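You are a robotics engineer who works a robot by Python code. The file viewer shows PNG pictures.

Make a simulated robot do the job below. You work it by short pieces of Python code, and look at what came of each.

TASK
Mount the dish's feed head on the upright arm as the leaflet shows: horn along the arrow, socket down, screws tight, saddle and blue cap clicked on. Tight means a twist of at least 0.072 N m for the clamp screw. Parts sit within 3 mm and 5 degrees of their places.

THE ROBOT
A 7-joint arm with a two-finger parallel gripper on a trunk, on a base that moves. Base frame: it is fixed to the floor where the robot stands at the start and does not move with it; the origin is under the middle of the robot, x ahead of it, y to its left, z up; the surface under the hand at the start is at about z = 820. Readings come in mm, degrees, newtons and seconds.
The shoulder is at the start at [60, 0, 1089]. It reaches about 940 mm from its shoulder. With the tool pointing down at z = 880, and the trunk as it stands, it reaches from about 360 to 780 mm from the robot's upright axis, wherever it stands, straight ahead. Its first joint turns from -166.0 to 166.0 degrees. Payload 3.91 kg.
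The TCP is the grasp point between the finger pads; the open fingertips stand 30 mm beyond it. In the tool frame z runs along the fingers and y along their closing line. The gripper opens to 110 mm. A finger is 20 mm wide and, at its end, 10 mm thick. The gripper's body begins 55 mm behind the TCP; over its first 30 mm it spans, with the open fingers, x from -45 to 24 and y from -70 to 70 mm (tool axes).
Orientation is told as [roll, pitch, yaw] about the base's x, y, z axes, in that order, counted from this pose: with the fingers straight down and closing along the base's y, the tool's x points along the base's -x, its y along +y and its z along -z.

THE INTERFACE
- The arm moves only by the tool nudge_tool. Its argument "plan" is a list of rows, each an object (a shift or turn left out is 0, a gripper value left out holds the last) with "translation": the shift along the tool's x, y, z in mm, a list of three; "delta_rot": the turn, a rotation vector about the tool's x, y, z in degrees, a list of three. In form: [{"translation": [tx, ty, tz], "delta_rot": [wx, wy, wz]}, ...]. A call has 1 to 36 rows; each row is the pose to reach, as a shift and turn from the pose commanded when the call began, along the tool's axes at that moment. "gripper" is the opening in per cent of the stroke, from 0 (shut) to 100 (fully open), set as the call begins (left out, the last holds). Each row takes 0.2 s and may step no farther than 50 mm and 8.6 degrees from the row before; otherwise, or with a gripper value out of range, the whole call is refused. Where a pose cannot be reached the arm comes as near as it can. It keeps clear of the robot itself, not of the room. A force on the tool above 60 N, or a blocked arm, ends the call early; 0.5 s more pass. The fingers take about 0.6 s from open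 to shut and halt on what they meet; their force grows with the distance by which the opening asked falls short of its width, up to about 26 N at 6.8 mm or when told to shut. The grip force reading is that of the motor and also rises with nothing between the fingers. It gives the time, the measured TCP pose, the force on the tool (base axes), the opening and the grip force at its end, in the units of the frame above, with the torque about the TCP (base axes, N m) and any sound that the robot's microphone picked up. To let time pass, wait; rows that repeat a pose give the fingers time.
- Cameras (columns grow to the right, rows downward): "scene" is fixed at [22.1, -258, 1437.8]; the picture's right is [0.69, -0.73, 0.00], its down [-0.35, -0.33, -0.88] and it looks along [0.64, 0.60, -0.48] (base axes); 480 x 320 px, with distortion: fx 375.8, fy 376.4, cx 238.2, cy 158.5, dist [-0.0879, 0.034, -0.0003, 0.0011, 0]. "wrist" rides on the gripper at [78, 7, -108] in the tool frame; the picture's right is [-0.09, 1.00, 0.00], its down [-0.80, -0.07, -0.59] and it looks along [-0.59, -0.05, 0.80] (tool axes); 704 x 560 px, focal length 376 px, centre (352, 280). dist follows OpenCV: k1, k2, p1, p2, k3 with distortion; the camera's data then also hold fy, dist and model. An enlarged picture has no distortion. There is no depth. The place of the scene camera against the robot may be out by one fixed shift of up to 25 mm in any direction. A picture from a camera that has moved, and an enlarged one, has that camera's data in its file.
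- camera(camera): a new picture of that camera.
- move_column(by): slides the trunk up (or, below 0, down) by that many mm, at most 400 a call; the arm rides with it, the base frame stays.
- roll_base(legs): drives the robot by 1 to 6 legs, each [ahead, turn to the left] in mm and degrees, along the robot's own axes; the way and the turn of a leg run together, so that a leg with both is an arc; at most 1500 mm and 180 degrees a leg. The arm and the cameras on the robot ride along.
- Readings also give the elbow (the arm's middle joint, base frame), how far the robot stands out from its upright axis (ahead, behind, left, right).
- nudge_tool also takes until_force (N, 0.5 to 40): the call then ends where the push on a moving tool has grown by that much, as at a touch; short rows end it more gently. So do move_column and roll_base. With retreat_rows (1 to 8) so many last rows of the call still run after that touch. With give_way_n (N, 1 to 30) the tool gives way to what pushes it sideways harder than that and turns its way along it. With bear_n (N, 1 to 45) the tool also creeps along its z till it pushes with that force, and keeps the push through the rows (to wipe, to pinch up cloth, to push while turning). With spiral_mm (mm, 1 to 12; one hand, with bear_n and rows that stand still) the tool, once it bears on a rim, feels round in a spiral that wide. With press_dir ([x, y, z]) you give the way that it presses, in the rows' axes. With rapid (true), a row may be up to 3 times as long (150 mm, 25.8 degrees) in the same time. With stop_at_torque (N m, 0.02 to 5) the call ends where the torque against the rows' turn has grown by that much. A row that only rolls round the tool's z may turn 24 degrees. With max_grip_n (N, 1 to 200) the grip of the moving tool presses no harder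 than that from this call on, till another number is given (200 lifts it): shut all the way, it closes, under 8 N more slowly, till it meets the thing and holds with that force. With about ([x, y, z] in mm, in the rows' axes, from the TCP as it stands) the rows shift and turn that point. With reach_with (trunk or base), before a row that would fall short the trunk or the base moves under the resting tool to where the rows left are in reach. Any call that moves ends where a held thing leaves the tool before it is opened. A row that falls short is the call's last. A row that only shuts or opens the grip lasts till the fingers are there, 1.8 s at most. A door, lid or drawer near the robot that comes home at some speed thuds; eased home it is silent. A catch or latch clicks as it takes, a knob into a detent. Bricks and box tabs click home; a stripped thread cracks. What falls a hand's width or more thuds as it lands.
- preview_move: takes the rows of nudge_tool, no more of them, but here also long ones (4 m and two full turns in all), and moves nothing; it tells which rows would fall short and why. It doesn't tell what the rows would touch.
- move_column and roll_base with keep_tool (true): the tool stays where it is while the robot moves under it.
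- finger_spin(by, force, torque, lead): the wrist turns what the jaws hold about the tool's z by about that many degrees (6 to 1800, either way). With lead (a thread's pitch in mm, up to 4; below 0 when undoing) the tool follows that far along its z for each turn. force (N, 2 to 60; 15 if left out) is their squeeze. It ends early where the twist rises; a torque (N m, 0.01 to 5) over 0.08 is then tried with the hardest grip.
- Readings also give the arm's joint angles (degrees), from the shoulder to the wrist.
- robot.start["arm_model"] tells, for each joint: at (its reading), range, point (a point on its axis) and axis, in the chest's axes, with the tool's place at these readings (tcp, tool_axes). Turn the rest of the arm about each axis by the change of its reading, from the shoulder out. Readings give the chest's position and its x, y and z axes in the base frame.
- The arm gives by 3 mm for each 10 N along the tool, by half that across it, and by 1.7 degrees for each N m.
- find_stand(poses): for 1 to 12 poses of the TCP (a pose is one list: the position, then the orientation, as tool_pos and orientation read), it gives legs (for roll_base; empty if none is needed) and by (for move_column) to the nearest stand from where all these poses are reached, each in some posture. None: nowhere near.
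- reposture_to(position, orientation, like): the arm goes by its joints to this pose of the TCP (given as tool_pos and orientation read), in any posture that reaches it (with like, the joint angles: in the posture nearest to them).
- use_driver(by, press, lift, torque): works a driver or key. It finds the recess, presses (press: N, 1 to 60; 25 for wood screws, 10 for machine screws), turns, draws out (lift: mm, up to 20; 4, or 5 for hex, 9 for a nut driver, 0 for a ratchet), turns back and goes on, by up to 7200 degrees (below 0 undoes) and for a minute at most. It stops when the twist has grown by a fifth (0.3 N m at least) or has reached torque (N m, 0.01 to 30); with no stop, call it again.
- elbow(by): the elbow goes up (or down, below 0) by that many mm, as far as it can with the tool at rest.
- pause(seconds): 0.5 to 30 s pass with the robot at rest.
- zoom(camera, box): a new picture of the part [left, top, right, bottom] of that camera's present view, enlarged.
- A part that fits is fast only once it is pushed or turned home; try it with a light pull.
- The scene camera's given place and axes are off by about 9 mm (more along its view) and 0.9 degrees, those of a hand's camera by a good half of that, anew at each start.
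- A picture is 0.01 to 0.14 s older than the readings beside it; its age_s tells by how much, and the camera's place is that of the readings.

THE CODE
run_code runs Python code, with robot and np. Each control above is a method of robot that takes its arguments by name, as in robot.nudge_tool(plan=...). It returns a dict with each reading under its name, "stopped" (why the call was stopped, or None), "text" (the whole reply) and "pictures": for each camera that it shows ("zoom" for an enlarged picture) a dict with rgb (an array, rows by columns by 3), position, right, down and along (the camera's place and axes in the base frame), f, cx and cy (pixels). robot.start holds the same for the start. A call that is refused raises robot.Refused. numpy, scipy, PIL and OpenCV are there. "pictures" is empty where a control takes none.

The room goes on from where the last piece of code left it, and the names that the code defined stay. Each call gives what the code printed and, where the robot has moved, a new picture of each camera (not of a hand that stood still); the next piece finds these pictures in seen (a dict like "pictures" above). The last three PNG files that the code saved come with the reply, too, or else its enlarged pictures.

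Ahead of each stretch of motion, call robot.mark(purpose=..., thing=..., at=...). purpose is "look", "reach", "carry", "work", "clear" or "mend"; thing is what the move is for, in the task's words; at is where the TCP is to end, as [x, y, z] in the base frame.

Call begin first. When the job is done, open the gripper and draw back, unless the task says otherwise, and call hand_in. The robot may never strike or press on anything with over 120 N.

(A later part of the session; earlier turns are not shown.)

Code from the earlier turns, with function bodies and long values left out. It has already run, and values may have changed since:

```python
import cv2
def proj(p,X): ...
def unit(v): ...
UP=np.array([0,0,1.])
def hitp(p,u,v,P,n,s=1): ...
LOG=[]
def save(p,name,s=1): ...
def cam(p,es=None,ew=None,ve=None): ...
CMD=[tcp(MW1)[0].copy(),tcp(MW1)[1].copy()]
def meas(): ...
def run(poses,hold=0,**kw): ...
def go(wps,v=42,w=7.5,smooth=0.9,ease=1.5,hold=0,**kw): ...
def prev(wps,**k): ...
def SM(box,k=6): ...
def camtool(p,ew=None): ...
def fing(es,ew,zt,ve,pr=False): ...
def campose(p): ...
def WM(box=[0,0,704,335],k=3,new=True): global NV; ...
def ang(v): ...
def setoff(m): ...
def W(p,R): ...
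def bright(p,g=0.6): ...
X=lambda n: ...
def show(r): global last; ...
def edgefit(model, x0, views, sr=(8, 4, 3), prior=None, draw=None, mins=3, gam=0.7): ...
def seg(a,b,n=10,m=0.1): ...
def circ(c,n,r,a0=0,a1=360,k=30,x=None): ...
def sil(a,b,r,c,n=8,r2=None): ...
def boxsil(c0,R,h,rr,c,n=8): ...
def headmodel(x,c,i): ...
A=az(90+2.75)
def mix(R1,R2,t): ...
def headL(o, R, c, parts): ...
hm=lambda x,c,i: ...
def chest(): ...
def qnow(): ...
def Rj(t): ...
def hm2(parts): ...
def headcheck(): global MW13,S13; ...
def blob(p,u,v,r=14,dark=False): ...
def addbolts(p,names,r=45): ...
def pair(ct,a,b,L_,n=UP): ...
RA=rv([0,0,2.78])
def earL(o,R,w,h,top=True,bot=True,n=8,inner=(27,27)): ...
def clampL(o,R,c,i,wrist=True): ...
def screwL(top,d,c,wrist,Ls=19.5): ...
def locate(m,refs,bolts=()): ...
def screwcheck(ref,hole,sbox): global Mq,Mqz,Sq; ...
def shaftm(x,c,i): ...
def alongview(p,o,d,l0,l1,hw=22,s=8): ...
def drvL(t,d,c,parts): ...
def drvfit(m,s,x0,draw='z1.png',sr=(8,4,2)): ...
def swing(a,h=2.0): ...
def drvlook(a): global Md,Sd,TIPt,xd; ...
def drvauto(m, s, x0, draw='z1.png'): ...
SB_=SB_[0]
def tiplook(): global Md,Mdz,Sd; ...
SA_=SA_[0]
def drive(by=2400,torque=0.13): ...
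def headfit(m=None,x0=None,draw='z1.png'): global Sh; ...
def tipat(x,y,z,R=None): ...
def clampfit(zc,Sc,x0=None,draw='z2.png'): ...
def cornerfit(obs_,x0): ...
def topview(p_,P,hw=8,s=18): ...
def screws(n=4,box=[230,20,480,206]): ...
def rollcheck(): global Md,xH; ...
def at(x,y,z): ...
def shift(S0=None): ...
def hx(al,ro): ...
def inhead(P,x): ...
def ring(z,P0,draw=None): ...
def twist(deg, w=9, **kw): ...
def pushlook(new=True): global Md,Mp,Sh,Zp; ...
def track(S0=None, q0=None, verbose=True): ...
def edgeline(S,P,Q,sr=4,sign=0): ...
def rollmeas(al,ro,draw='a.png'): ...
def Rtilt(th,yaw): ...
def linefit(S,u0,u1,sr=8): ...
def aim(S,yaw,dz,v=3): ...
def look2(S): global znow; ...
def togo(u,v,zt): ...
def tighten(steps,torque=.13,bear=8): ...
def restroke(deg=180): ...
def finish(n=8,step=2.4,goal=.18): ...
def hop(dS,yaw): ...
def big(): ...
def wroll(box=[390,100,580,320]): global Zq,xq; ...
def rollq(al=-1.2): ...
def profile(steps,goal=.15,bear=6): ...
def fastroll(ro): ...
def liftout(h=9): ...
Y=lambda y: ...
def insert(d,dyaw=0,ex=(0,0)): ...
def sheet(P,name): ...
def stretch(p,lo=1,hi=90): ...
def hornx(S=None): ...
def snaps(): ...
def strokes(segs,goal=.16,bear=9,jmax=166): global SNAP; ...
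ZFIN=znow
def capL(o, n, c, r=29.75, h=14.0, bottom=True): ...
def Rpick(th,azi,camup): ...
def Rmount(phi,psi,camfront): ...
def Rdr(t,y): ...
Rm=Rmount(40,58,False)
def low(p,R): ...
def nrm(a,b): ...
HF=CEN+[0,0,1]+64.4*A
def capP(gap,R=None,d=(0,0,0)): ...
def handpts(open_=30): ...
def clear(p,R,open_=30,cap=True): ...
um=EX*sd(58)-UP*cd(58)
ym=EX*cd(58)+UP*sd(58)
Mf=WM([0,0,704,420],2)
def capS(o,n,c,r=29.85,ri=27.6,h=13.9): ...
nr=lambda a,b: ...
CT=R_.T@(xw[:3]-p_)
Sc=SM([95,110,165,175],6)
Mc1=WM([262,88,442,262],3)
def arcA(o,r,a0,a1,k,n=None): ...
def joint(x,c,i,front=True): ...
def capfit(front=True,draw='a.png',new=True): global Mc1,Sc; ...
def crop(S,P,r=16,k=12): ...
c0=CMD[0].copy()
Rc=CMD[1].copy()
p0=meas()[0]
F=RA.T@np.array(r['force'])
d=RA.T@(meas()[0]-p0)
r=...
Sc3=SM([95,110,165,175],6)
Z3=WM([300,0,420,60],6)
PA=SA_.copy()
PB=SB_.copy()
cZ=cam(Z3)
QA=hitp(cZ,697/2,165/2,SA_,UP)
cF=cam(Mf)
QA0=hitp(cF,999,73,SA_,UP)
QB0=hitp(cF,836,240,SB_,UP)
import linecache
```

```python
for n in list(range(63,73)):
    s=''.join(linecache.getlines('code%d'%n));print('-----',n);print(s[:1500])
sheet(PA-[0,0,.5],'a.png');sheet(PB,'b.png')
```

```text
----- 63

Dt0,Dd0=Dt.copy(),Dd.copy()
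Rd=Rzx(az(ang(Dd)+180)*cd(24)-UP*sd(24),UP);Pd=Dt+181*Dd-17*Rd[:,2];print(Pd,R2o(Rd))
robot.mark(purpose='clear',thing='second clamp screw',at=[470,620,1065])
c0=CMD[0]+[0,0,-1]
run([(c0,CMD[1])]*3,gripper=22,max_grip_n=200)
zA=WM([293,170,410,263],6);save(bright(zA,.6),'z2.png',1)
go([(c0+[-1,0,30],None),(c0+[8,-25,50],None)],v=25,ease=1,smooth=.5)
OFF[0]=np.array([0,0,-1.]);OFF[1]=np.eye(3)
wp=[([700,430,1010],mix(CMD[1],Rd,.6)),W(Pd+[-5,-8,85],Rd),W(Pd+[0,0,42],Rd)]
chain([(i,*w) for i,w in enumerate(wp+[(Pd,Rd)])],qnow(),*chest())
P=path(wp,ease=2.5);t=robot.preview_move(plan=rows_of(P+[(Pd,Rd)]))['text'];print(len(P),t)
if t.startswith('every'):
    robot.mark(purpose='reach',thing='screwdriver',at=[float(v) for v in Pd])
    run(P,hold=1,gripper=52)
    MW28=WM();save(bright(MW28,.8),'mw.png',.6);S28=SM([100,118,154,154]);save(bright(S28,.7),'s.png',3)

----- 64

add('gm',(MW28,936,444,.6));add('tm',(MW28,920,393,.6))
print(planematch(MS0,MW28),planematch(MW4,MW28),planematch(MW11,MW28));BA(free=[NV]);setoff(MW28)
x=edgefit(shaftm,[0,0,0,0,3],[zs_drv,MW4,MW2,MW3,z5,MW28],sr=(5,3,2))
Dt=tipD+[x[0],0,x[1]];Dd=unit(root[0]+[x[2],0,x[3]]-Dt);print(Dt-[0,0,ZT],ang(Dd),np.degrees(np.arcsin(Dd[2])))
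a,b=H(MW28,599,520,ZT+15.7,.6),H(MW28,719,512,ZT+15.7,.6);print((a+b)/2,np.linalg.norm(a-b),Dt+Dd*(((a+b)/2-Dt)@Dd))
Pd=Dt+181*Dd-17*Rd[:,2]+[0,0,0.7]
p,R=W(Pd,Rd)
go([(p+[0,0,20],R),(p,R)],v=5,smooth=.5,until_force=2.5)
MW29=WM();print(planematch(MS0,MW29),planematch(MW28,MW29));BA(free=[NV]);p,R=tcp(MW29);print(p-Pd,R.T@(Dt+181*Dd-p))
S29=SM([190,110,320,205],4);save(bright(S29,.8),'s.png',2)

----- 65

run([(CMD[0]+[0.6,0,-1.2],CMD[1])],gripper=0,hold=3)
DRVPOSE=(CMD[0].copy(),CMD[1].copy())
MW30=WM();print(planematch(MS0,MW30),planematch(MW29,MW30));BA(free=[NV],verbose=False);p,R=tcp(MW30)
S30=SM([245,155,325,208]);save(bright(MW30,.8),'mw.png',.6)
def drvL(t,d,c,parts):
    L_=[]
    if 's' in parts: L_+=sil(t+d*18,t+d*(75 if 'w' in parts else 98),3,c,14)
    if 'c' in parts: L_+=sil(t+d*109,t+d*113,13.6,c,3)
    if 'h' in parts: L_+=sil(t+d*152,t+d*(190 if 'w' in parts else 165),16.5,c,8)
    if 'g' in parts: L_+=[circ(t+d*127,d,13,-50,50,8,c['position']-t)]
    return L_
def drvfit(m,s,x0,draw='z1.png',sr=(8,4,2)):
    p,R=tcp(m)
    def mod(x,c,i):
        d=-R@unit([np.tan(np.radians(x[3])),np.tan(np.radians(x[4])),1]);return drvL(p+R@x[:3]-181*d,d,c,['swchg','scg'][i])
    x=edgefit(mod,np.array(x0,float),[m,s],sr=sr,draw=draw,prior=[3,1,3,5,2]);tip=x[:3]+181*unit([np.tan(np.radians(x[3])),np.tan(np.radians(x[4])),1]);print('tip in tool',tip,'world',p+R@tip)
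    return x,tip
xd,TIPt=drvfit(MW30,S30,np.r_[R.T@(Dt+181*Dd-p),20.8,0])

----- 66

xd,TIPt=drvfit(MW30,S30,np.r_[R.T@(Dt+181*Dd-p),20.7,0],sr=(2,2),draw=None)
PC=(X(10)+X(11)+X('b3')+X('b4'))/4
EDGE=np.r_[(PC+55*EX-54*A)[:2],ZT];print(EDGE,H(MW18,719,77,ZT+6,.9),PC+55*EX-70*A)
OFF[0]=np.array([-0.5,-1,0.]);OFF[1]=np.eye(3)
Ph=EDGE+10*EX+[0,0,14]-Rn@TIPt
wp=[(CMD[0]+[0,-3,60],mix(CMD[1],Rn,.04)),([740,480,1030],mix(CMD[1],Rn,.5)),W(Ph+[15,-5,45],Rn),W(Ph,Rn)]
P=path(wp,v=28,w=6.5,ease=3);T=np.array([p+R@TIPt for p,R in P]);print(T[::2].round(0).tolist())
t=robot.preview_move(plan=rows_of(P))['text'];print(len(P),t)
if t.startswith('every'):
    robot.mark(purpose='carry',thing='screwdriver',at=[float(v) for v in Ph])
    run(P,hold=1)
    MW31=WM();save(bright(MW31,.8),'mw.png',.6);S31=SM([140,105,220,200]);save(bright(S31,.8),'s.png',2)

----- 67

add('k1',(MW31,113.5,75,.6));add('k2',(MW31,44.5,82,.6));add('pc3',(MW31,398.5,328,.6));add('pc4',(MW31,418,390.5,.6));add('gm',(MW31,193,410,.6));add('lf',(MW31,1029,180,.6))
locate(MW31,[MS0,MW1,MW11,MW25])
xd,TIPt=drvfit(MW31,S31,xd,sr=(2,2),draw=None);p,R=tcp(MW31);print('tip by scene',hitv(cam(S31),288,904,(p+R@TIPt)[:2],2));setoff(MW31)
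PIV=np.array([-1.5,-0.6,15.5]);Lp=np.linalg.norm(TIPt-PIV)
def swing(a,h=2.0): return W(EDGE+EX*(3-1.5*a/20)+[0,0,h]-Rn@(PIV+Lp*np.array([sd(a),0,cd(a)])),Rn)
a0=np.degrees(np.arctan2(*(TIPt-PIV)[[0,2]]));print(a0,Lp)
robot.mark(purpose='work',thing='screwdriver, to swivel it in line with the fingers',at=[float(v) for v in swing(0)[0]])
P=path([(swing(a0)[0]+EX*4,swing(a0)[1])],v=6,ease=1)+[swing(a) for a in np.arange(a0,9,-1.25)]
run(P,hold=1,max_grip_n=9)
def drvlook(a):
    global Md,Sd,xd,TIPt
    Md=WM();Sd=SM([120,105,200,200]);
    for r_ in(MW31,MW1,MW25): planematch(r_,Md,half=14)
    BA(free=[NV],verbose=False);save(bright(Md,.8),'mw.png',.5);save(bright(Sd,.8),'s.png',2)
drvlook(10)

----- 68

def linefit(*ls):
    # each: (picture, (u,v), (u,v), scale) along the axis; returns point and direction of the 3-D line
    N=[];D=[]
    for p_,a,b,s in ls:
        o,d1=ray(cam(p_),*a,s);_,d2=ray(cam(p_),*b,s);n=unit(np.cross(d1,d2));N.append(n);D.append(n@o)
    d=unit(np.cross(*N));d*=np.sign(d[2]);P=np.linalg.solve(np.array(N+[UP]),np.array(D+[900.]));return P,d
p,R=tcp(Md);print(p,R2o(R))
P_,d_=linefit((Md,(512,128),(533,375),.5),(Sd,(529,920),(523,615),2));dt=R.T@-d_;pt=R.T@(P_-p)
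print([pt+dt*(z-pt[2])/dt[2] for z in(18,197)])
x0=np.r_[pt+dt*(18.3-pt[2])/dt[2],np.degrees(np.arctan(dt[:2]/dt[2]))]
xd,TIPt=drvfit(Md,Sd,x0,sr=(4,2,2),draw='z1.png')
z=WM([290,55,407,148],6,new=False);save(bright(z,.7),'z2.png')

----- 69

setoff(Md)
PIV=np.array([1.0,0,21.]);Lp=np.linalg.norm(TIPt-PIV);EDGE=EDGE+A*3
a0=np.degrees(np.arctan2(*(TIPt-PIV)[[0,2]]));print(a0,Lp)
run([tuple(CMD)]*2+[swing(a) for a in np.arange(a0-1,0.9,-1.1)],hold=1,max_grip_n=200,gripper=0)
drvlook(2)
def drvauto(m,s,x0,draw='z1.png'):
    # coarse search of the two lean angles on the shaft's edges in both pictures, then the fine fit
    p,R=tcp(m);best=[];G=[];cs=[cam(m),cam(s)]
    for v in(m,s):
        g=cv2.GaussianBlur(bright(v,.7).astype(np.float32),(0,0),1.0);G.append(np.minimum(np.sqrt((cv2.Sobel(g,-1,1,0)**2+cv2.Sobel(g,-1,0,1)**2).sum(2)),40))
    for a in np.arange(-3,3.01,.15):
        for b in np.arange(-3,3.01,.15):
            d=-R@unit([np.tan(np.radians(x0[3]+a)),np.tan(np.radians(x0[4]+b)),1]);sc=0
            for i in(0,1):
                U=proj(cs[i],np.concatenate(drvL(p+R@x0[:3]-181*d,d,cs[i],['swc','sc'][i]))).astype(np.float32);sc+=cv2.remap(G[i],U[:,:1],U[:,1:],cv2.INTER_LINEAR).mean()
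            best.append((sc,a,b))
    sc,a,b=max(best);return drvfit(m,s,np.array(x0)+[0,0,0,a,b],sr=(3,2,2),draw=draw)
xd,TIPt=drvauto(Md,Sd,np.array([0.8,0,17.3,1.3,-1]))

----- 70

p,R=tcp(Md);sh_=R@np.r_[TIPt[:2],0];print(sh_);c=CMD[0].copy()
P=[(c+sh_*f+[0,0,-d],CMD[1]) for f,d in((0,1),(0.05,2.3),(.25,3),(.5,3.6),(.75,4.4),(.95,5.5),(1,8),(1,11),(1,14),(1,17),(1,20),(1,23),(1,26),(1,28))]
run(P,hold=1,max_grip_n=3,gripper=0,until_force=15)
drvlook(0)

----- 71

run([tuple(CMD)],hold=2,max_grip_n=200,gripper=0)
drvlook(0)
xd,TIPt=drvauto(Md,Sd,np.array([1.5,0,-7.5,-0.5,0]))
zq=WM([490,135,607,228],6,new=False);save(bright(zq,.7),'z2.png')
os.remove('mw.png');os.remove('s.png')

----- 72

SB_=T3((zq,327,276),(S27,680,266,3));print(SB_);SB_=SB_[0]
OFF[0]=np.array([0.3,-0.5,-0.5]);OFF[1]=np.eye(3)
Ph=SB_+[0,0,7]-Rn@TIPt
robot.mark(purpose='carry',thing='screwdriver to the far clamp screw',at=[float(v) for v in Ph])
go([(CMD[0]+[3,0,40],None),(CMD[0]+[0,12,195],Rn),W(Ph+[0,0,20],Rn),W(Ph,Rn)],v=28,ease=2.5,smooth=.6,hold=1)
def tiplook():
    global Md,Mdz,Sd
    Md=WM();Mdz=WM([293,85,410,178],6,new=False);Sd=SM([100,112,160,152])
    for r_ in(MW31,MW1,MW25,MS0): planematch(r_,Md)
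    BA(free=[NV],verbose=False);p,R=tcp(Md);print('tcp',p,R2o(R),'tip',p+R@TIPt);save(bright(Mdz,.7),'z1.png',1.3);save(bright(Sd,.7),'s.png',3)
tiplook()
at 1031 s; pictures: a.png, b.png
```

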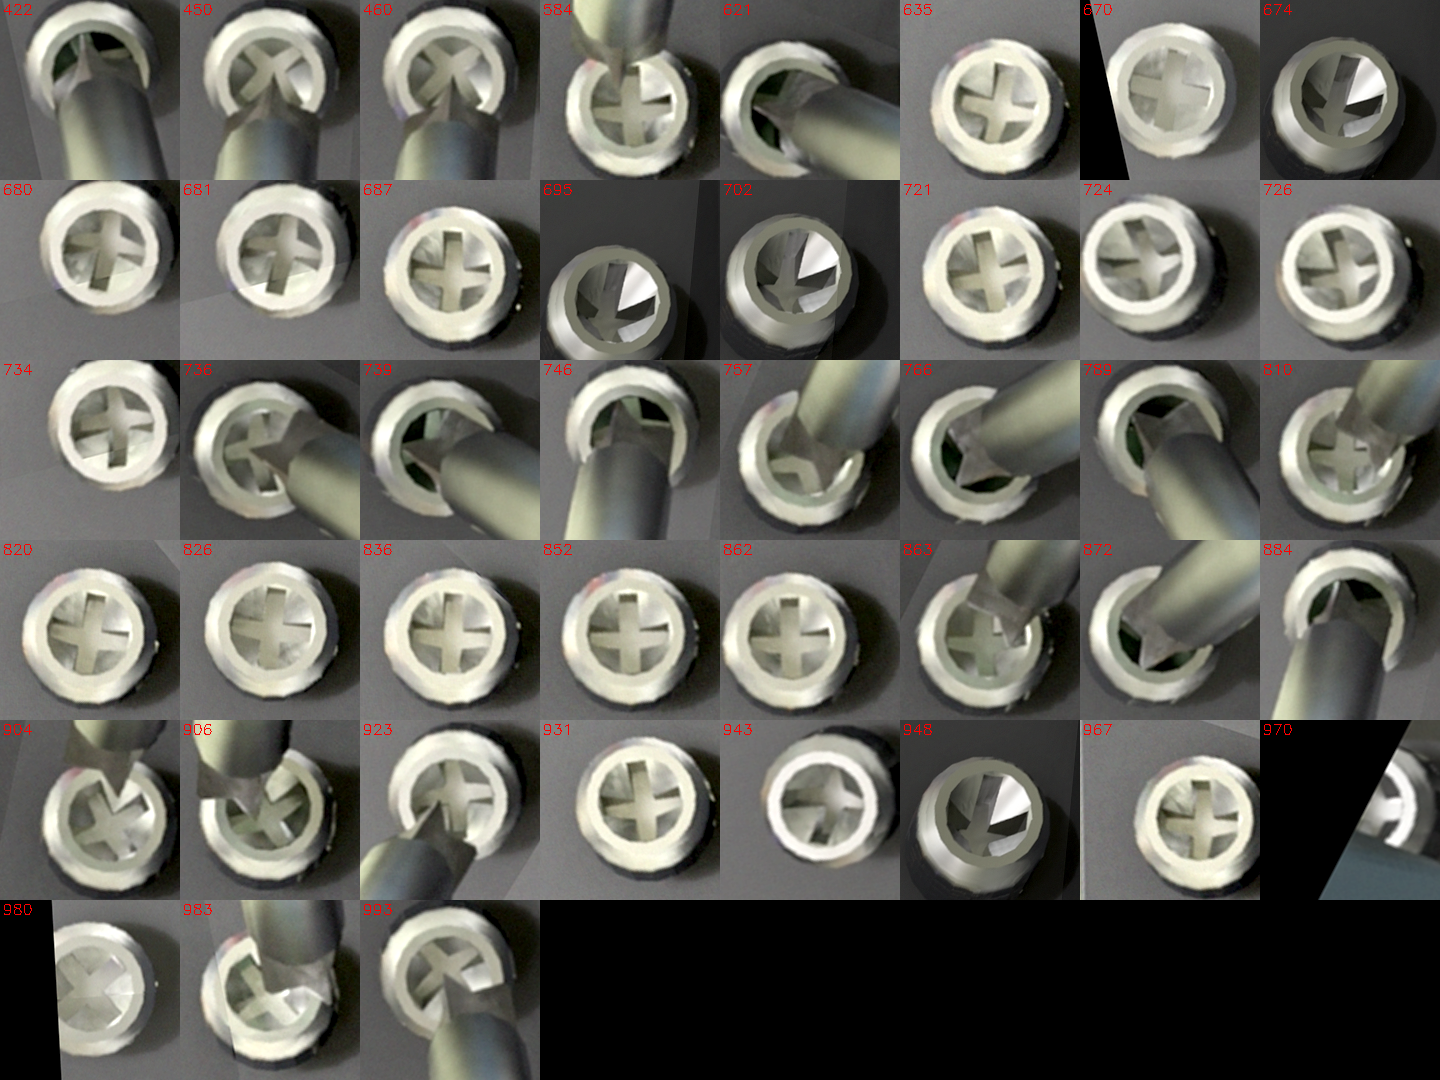

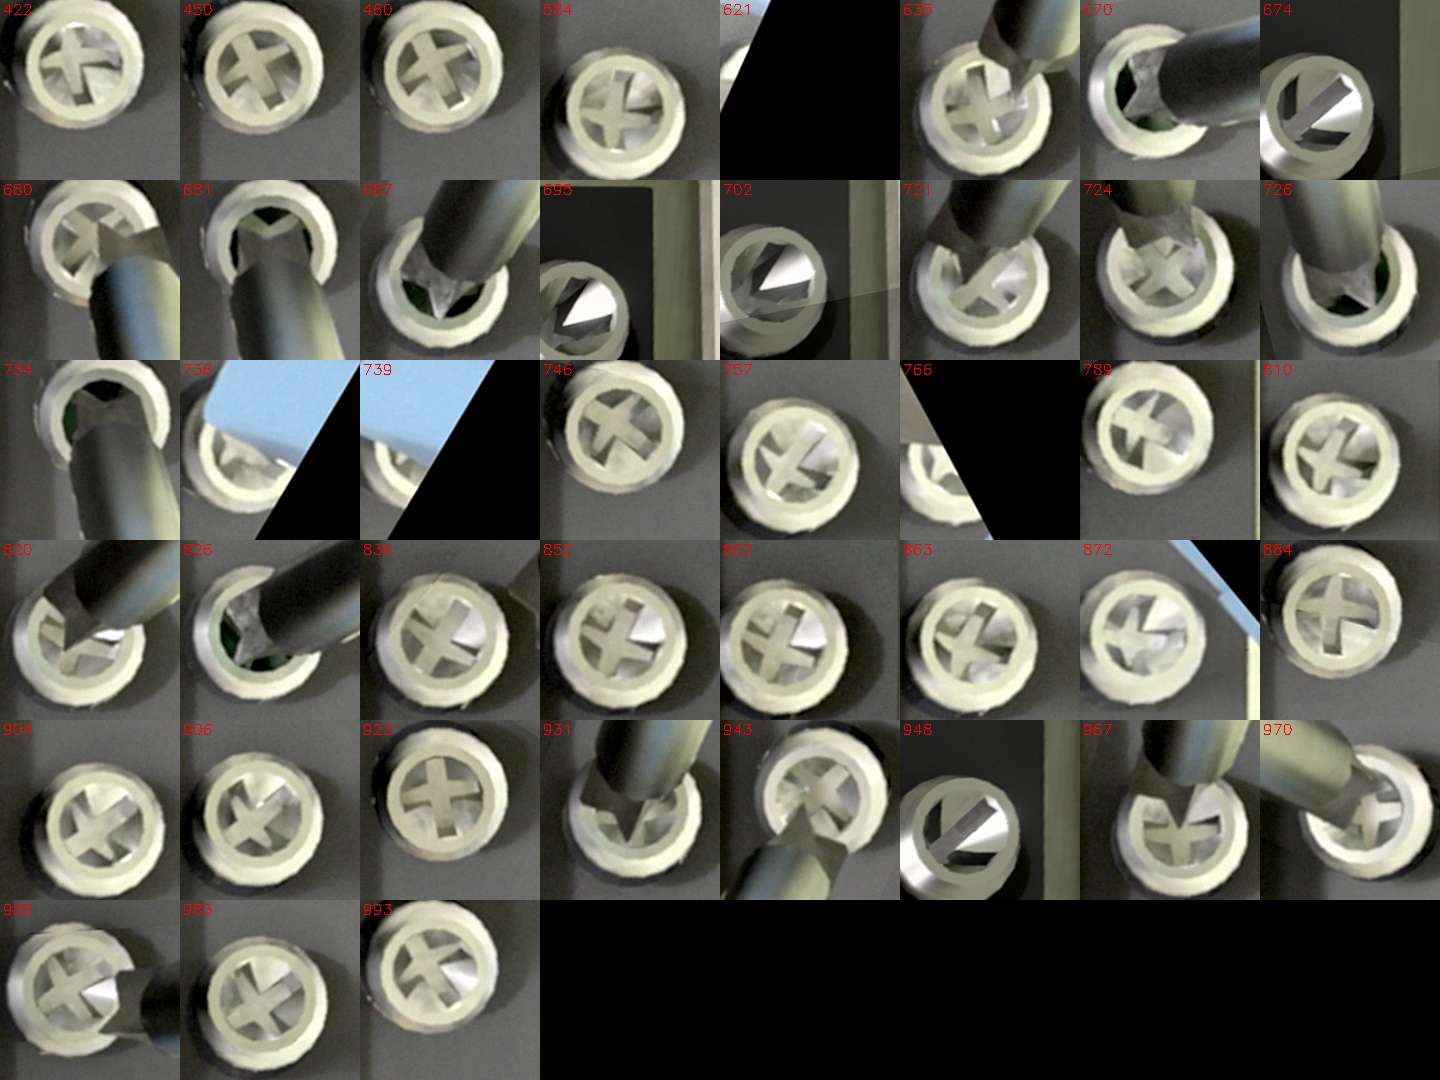

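```python
for i in range(56,150):
    l=LOG[i]
    if 'turned' in l or abs(l['ft_torque'][2])>.055 and l['tool_pos'][2]>1150: print(i,l['t'],l['tool_pos'],l['orientation'][2],l['force'][2],l['ft_torque'][2],l.get('turned'),str(l['stopped'])[:90])
print([s[0] for s in SNAP])
```

```text
56 181.8 [538.3, 647.5, 1167.9] -85.6 -1.0 -0.01 686.0 None
57 228.4 [539.2, 647.0, 1165.8] -70.0 -1.2 -0.02 1090.0 None
58 236.1 [538.7, 649.2, 1160.9] -179.7 -0.1 -0.04 6.0 the twist has grown
60 300.3 [472.2, 644.8, 1166.5] -80.6 0.1 0.01 1028.0 None
66 365.5 [472.7, 645.0, 1165.0] 44.6 -1.9 -0.01 -399.0 None
73 422.2 [471.4, 645.5, 1161.6] -69.0 -0.7 0.0 647.0 None
79 509.6 [472.0, 643.9, 1165.1] 87.7 -0.9 -0.01 -449.0 None
84 567.4 [473.9, 645.1, 1167.2] -85.6 -0.9 -0.06 473.0 None
90 620.7 [472.5, 644.5, 1159.0] -16.1 -1.2 0.01 112.0 the twist has grown
93 669.5 [537.5, 647.5, 1158.8] 20.6 -1.4 0.02 231.0 the twist has grown
117 766.3 [471.7, 643.0, 1160.4] 36.2 8.0 0.06 None None
119 804.1 [472.4, 646.7, 1159.3] -115.0 6.7 0.14 None None
122 817.6 [471.4, 642.9, 1159.9] 54.3 8.4 0.15 None None
125 825.7 [538.2, 645.0, 1159.0] 36.4 -0.2 0.09 None stopped in row 6: the torque grew by the amount asked; the commanded pose is now the measu
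126 834.3 [537.9, 645.4, 1159.0] 33.9 5.6 0.21 None None
137 884.3 [469.1, 645.8, 1159.8] -95.8 4.5 0.14 None None
[35.3, -29.3, -74.8]
at 1031 s; pictures: none, as the robot has not moved
```

```python
robot.mark(purpose='work',thing='blue cap',at=[493.0,731.0,985.0])
p0=meas()[0];c0=CMD[0]+[-.5,0,-1.0];Rc=CMD[1].copy()
r=run([(c0,Rc)]*4+[(c0+A*s,Rc) for s in(1.5,3,4.5)],hold=2,gripper=0)
F=RA.T@np.array(r['mean force']);d=RA.T@(meas()[0]-p0);print('F',F,'moved',d)
if F[1]>-2 and d[1]<2:
    r=run([(c0+A*6.5,Rc)],hold=2);F=RA.T@np.array(r['mean force']);d=RA.T@(meas()[0]-p0);print('F',F,'moved',d)
if d[1]<2.5:
    robot.mark(purpose='clear',thing='blue cap',at=[487,760,1075])
    r=run([(CMD[0],CMD[1])],gripper=72)
Sc4=SM([95,110,165,175],6);save(Sc4,'b.png',2.5)
Z4=WM([300,0,420,60],6);save(Z4,'a.png',2);rollmeas(0,-4,None)
```

```text
stopped: None; t: 1033.1; tool_pos: [490.6, 733.2, 984.8]; orientation: [-68.0, 23.9, 47.6]; force: [0.4, -1.5, 1.3]; mean force: [0.06, -0.3, 0.44]; ft_torque: [-0.05, -0.02, -0.01]; width: 58.0; grip_force: 26.0; joint angles: [-63.4, 51.7, 9.5, 88.3, -58.5, 97.7, 33.8]; heard: pop
  cmd [492.38 734.49 984.1 ] [-67.8  24.3  47.8] meas-cmd [-1.78 -1.29  0.7 ] [ 0.17 -0.4  -0.12]
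F [ 0.05 -0.3   0.44] moved [-2.93  3.65 -1.3 ]
label rear edge roll -4.34 res 0.05
box left roll -4.11 res 0.10
box right roll -4.11 res 0.10
post left roll -0.29 res 0.05
post right roll 0.02 res 0.05
post mid roll 0.13 res 0.10
at 1035 s; pictures: scene, wrist, b.png, a.png
```

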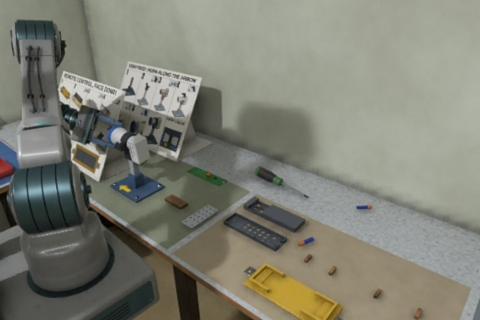

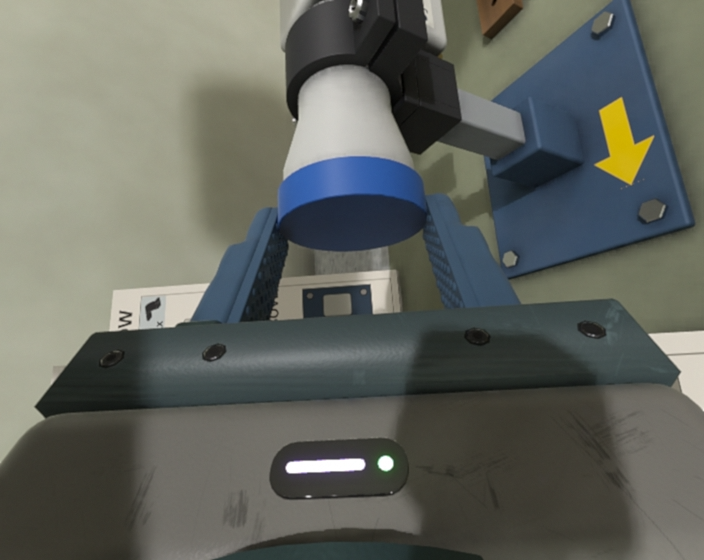

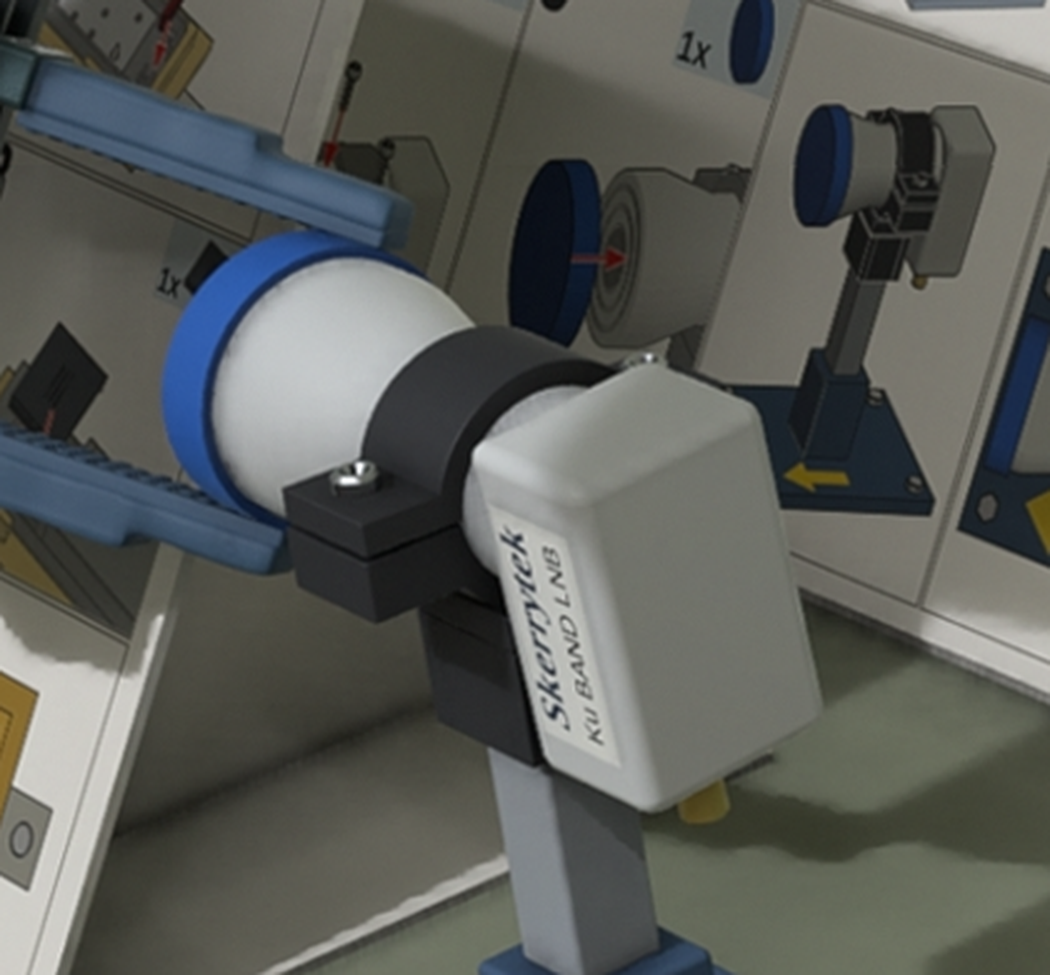

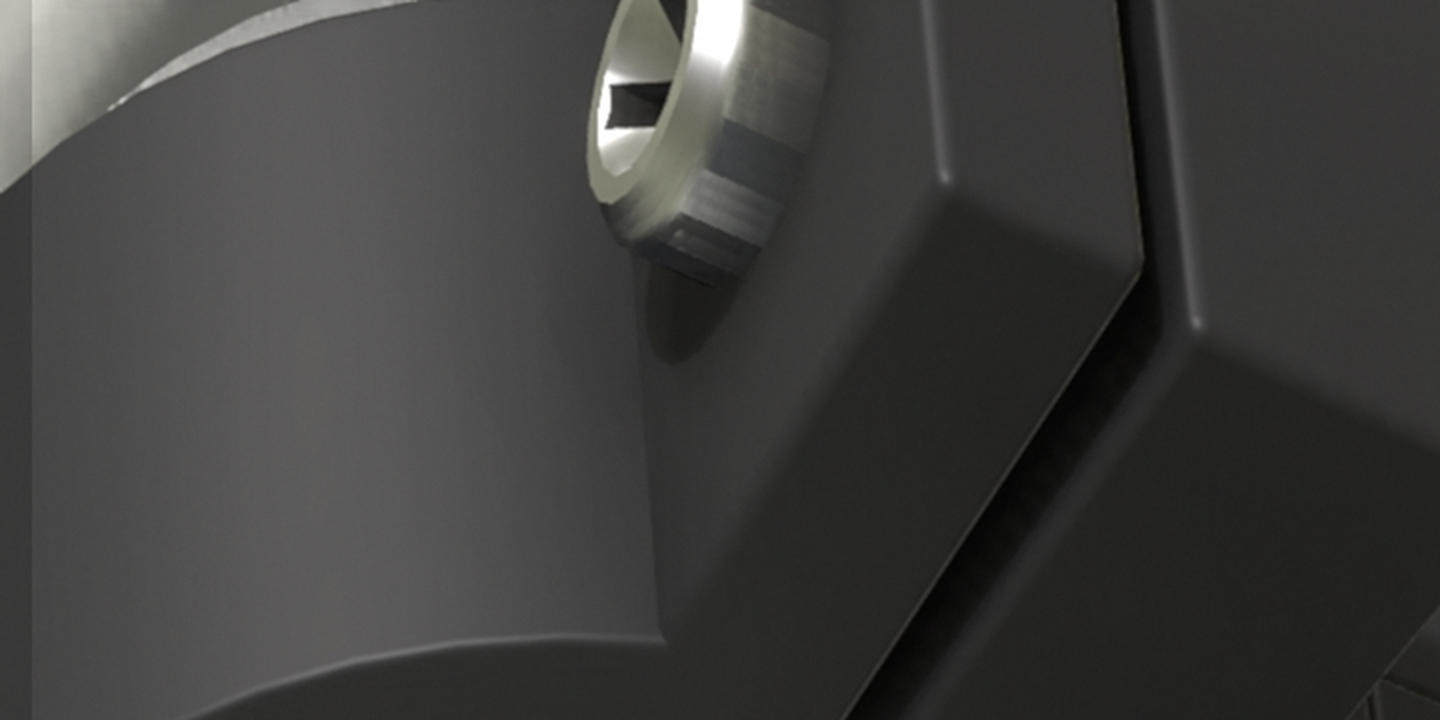

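```python
robot.mark(purpose='mend',thing='blue cap',at=[493.0,730.1,985.1])
cl=lambda s:np.array([490.94,737.61,985.65])+s*A
r=go([(CMD[0]+A*10+[.3,0,.3],Rc),(cl(15),Rm),(cl(11),Rm)],v=3.5,smooth=.5,hold=1)
def capfit(front=True,draw='a.png',new=True):
    global Mc1,Sc
    if new: Mc1=WM([262,88,442,262],3);Sc=SM([95,110,165,175],6)
    c=cam(Mc1);g=cv2.GaussianBlur(bright(Mc1,.7).astype(np.float32),(0,0),1.5);G=np.minimum(np.sqrt((cv2.Sobel(g,-1,1,0)**2+cv2.Sobel(g,-1,0,1)**2).sum(2)),60)
    def coarse(f):
        b=[]
        for a in np.arange(-4,4.1,.3):
            for y in np.arange(-4,4.1,.3):
                d=a*A+y*ym;U=proj(c,np.concatenate(f(d))).astype(np.float32);b.append((cv2.remap(G,U[:,:1],U[:,1:],cv2.INTER_LINEAR).mean(),a,y))
        _,a,y=max(b);return a*A+y*ym
    p_,R_=meas();o0=p_+R_@CT;o0=o0+coarse(lambda d:capL(o0+d,A,c,29.85,13.87))
    xw=edgefit(lambda x,c,i:capL(o0+x[:3],nr(x[3],x[4]),c,29.85,13.87),[0,0,0,0,0],[Mc1],sr=(6,4,3),prior=[3,3,3,3,3]);xw[:3]+=o0
    def hm(x,c,i):
        h=HF+x[:3];return sil(h-A*3,h-A*12,27,c,12)+([circ(h-A*.45,A,27-.45,-55,55,16,unit(c['position']-h))] if front else [])
    xh=edgefit(hm,coarse(lambda d:hm(d,c,0)),[Mc1],sr=(6,4,3),prior=[3,3,3])
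    d0=RA.T@(xw[:3]-HF-xh-A*13.87);print('wrist only',d0,'along y',(RA@d0)@ym,'along u',(RA@d0)@um)
    x0=np.r_[d0,xw[3:5],-1.3*A,xh+1.3*A,27,27.2]
    xj=edgefit(lambda x,c,i:joint(x,c,i,front),x0,[Mc1,Sc],sr=(5,4,3,2),prior=[5,5,5,2,2,.3,.6,.3,3,3,3,.15,.3],draw=draw)
    print('cap opening rel horn (across, gap, up)',xj[:3],'tilt',xj[3:5]);return xj
xj=capfit();print('hornx',hornx())
```

```text
stopped: None; t: 1036.5; tool_pos: [489.3, 746.7, 986.7]; orientation: [-68.5, 23.9, 46.8]; force: [-0.4, 0.2, 0.1]; ft_torque: [0.01, 0.0, -0.02]; width: 58.0; grip_force: 26.1; joint angles: [-64.2, 53.2, 9.4, 84.9, -58.1, 99.6, 32.7]
  cmd [490.41 748.6  985.65] [-68.12  23.95  47.45] meas-cmd [-1.11 -1.9   1.05] [-0.2  -0.29 -0.49]
fit [ 0.71 -0.53 -0.46 -0.11  0.1 ] median px 0.23 n [77]
fit [-1.06  1.37 -0.32] median px 0.13 n [40]
wrist only [-0.96  5.3   1.35] along y 0.6319570089457469 along u -1.5326801970965298
fit [-1.46  5.61  1.64 -0.09  0.11 -0.76  0.28  0.01  0.25  0.78 -0.63 27.12 27.24] median px 0.11 n [119, 102]
cap opening rel horn (across, gap, up) [-1.46  5.61  1.64] tilt [-0.09  0.11]
hornx 0.55
at 1037 s; pictures: scene, wrist, a.png
```

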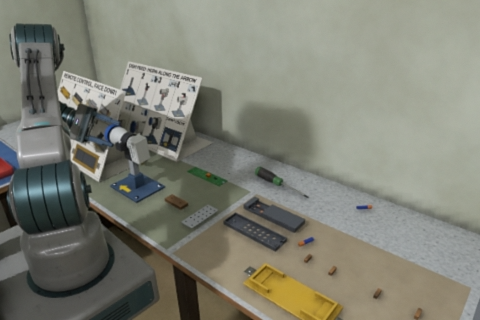

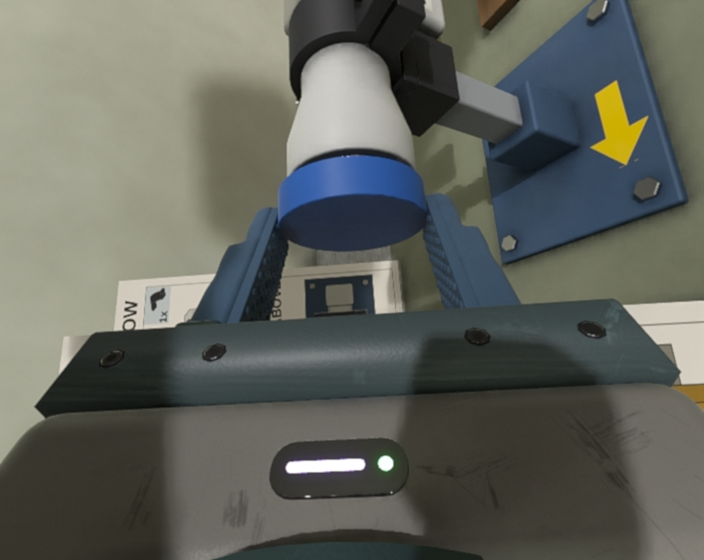

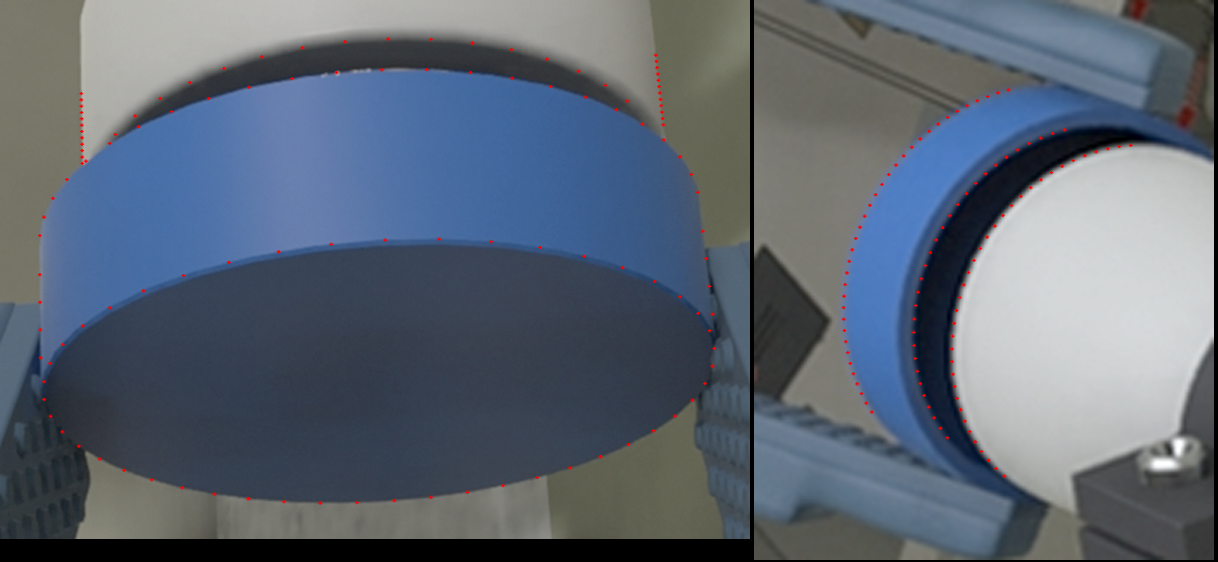

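```python
r=go([(cl(7)+[.7,0,-.8],Rm),(cl(3)+[.3,0,-.4],Rm),(cl(-2)+[0,0,-.3],Rm)],v=2.2,until_force=4)
print(RA.T@np.array(r['force']))
Sc4=SM([95,110,165,175],6);save(Sc4,'b.png',2.5)
```

```text
stopped: None; t: 1038.5; tool_pos: [490.2, 734.0, 985.7]; orientation: [-68.4, 23.9, 46.8]; force: [2.8, -0.1, -0.4]; ft_torque: [0.01, 0.01, 0.05]; width: 58.0; grip_force: 26.1; joint angles: [-63.6, 51.9, 9.2, 88.0, -58.2, 98.1, 33.8]
  cmd [491.04 735.61 985.35] [-68.12  23.95  47.45] meas-cmd [-0.84 -1.61  0.35] [-0.14 -0.22 -0.53]
[ 2.79 -0.24 -0.4 ]
at 1039 s; pictures: scene, wrist, b.png
```

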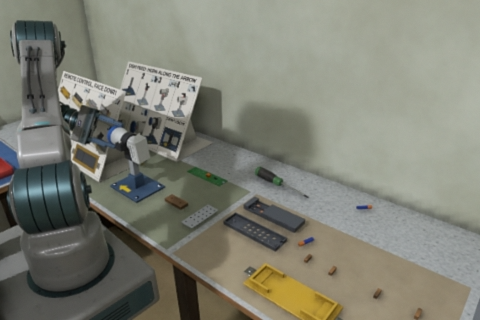

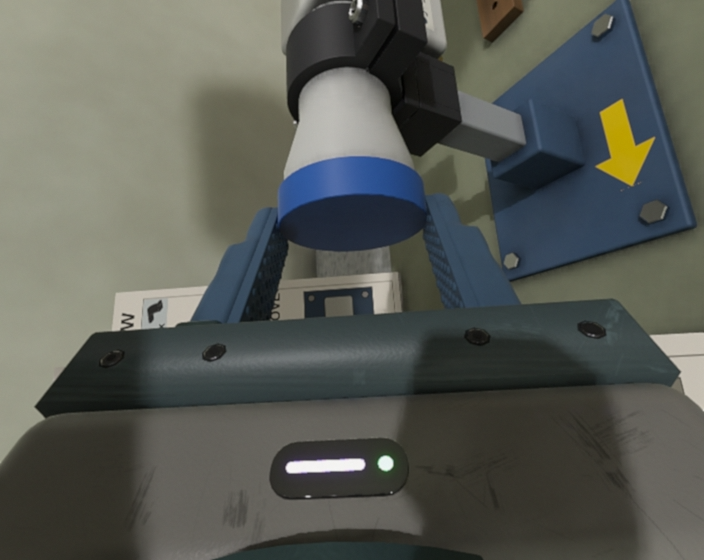

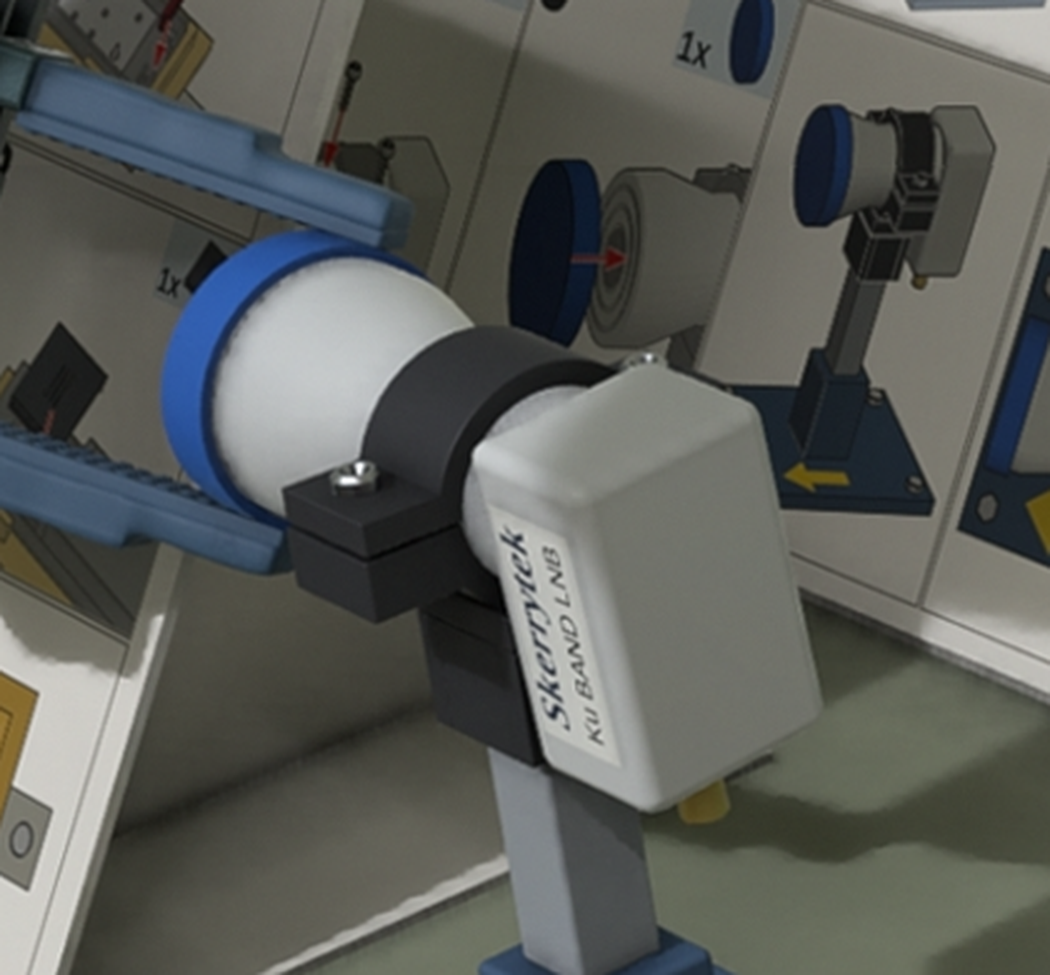

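```python
robot.mark(purpose='work',thing='blue cap',at=[492.5,730.0,985.1])
import contextlib,io
def step(s,hold=1,rows=None):
    global lat
    with contextlib.redirect_stdout(io.StringIO()): r=run([(cl(t)+lat,Rm) for t in (rows or [s])],hold=hold)
    F=RA.T@np.array(r.get('mean force',r['force']));print(r['t'],'s',round(s,1),r['tool_pos'],'F',F,r.get('heard'))
    lat=lat+RA@(np.clip(F,-2,2)*[.2,0,.2]);return r,F
lat=np.array([.8,0,-.3]);s=-8.
r,F=step(s,rows=[-3.5,-5,-6.5,-8])
while 'snap' not in str(r.get('heard')) and F[1]<11 and s>-16:
    s-=1.0;r,F=step(s)
if 'snap' in str(r.get('heard')):
    ph=meas()[0];s+=max(F[1]*.45,.5);r,F=step(s,2)
    while F[1]>-1.3 and not r.get('heard') and s<0:
        s+=float(np.clip((F[1]+1.5)*.4,.5,1.5));r,F=step(s,2)
    if not r.get('heard'):
        robot.mark(purpose='clear',thing='blue cap',at=[487,760,1075])
        r=run([(CMD[0],CMD[1])],gripper=72)
Sc5=SM([95,110,165,175],6);save(Sc5,'b.png',2.5)
Z5=WM([300,0,420,60],6);save(Z5,'a.png',2);rollmeas(-.5,-4,None)
```

```text
1040.1 s -8.0 [492.2, 730.0, 984.8] F [1.17 3.55 0.9 ] None
1040.7 s -9.0 [492.1, 729.8, 985.2] F [1.79 5.92 0.  ] None
1041.3 s -10.0 [492.2, 729.7, 984.9] F [-0.11  8.11  0.3 ] None
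1041.9 s -11.0 [490.6, 729.7, 984.8] F [ 0.49  7.99 -0.3 ] None
1042.5 s -12.0 [490.7, 729.6, 984.4] F [0.12 8.7  0.  ] None
1043.0 s -13.0 [490.7, 729.3, 984.8] F [ 1.   10.26  0.9 ] None
1043.6 s -14.0 [492.0, 728.0, 987.0] F [ 1.35 11.35 -2.1 ] snap
1044.3 s -8.9 [492.3, 728.0, 986.8] F [-1.71  1.92  1.27] None
1045.2 s -7.5 [492.4, 728.1, 986.7] F [-2.18 -2.39  0.86] None
stopped: None; t: 1045.9; tool_pos: [492.5, 729.9, 985.4]; orientation: [-68.5, 23.7, 47.0]; force: [0.1, -0.8, 0.7]; mean force: [-0.85, -1.14, 0.01]; ft_torque: [0.02, -0.02, -0.01]; width: 79.0; grip_force: 0.0; joint angles: [-63.3, 51.5, 9.0, 88.9, -58.4, 97.4, 34.1]
  cmd [492.92 730.13 985.56] [-68.12  23.95  47.45] meas-cmd [-0.42 -0.23 -0.16] [-0.05 -0.43 -0.29]
label rear edge roll -4.35 res 0.05
box left roll -4.15 res 0.10
box right roll -4.18 res 0.10
post left roll -0.27 res 0.03
post right roll -0.40 res 0.15
post mid roll 0.09 res 0.10
at 1046 s; pictures: scene, wrist, b.png, a.png
```

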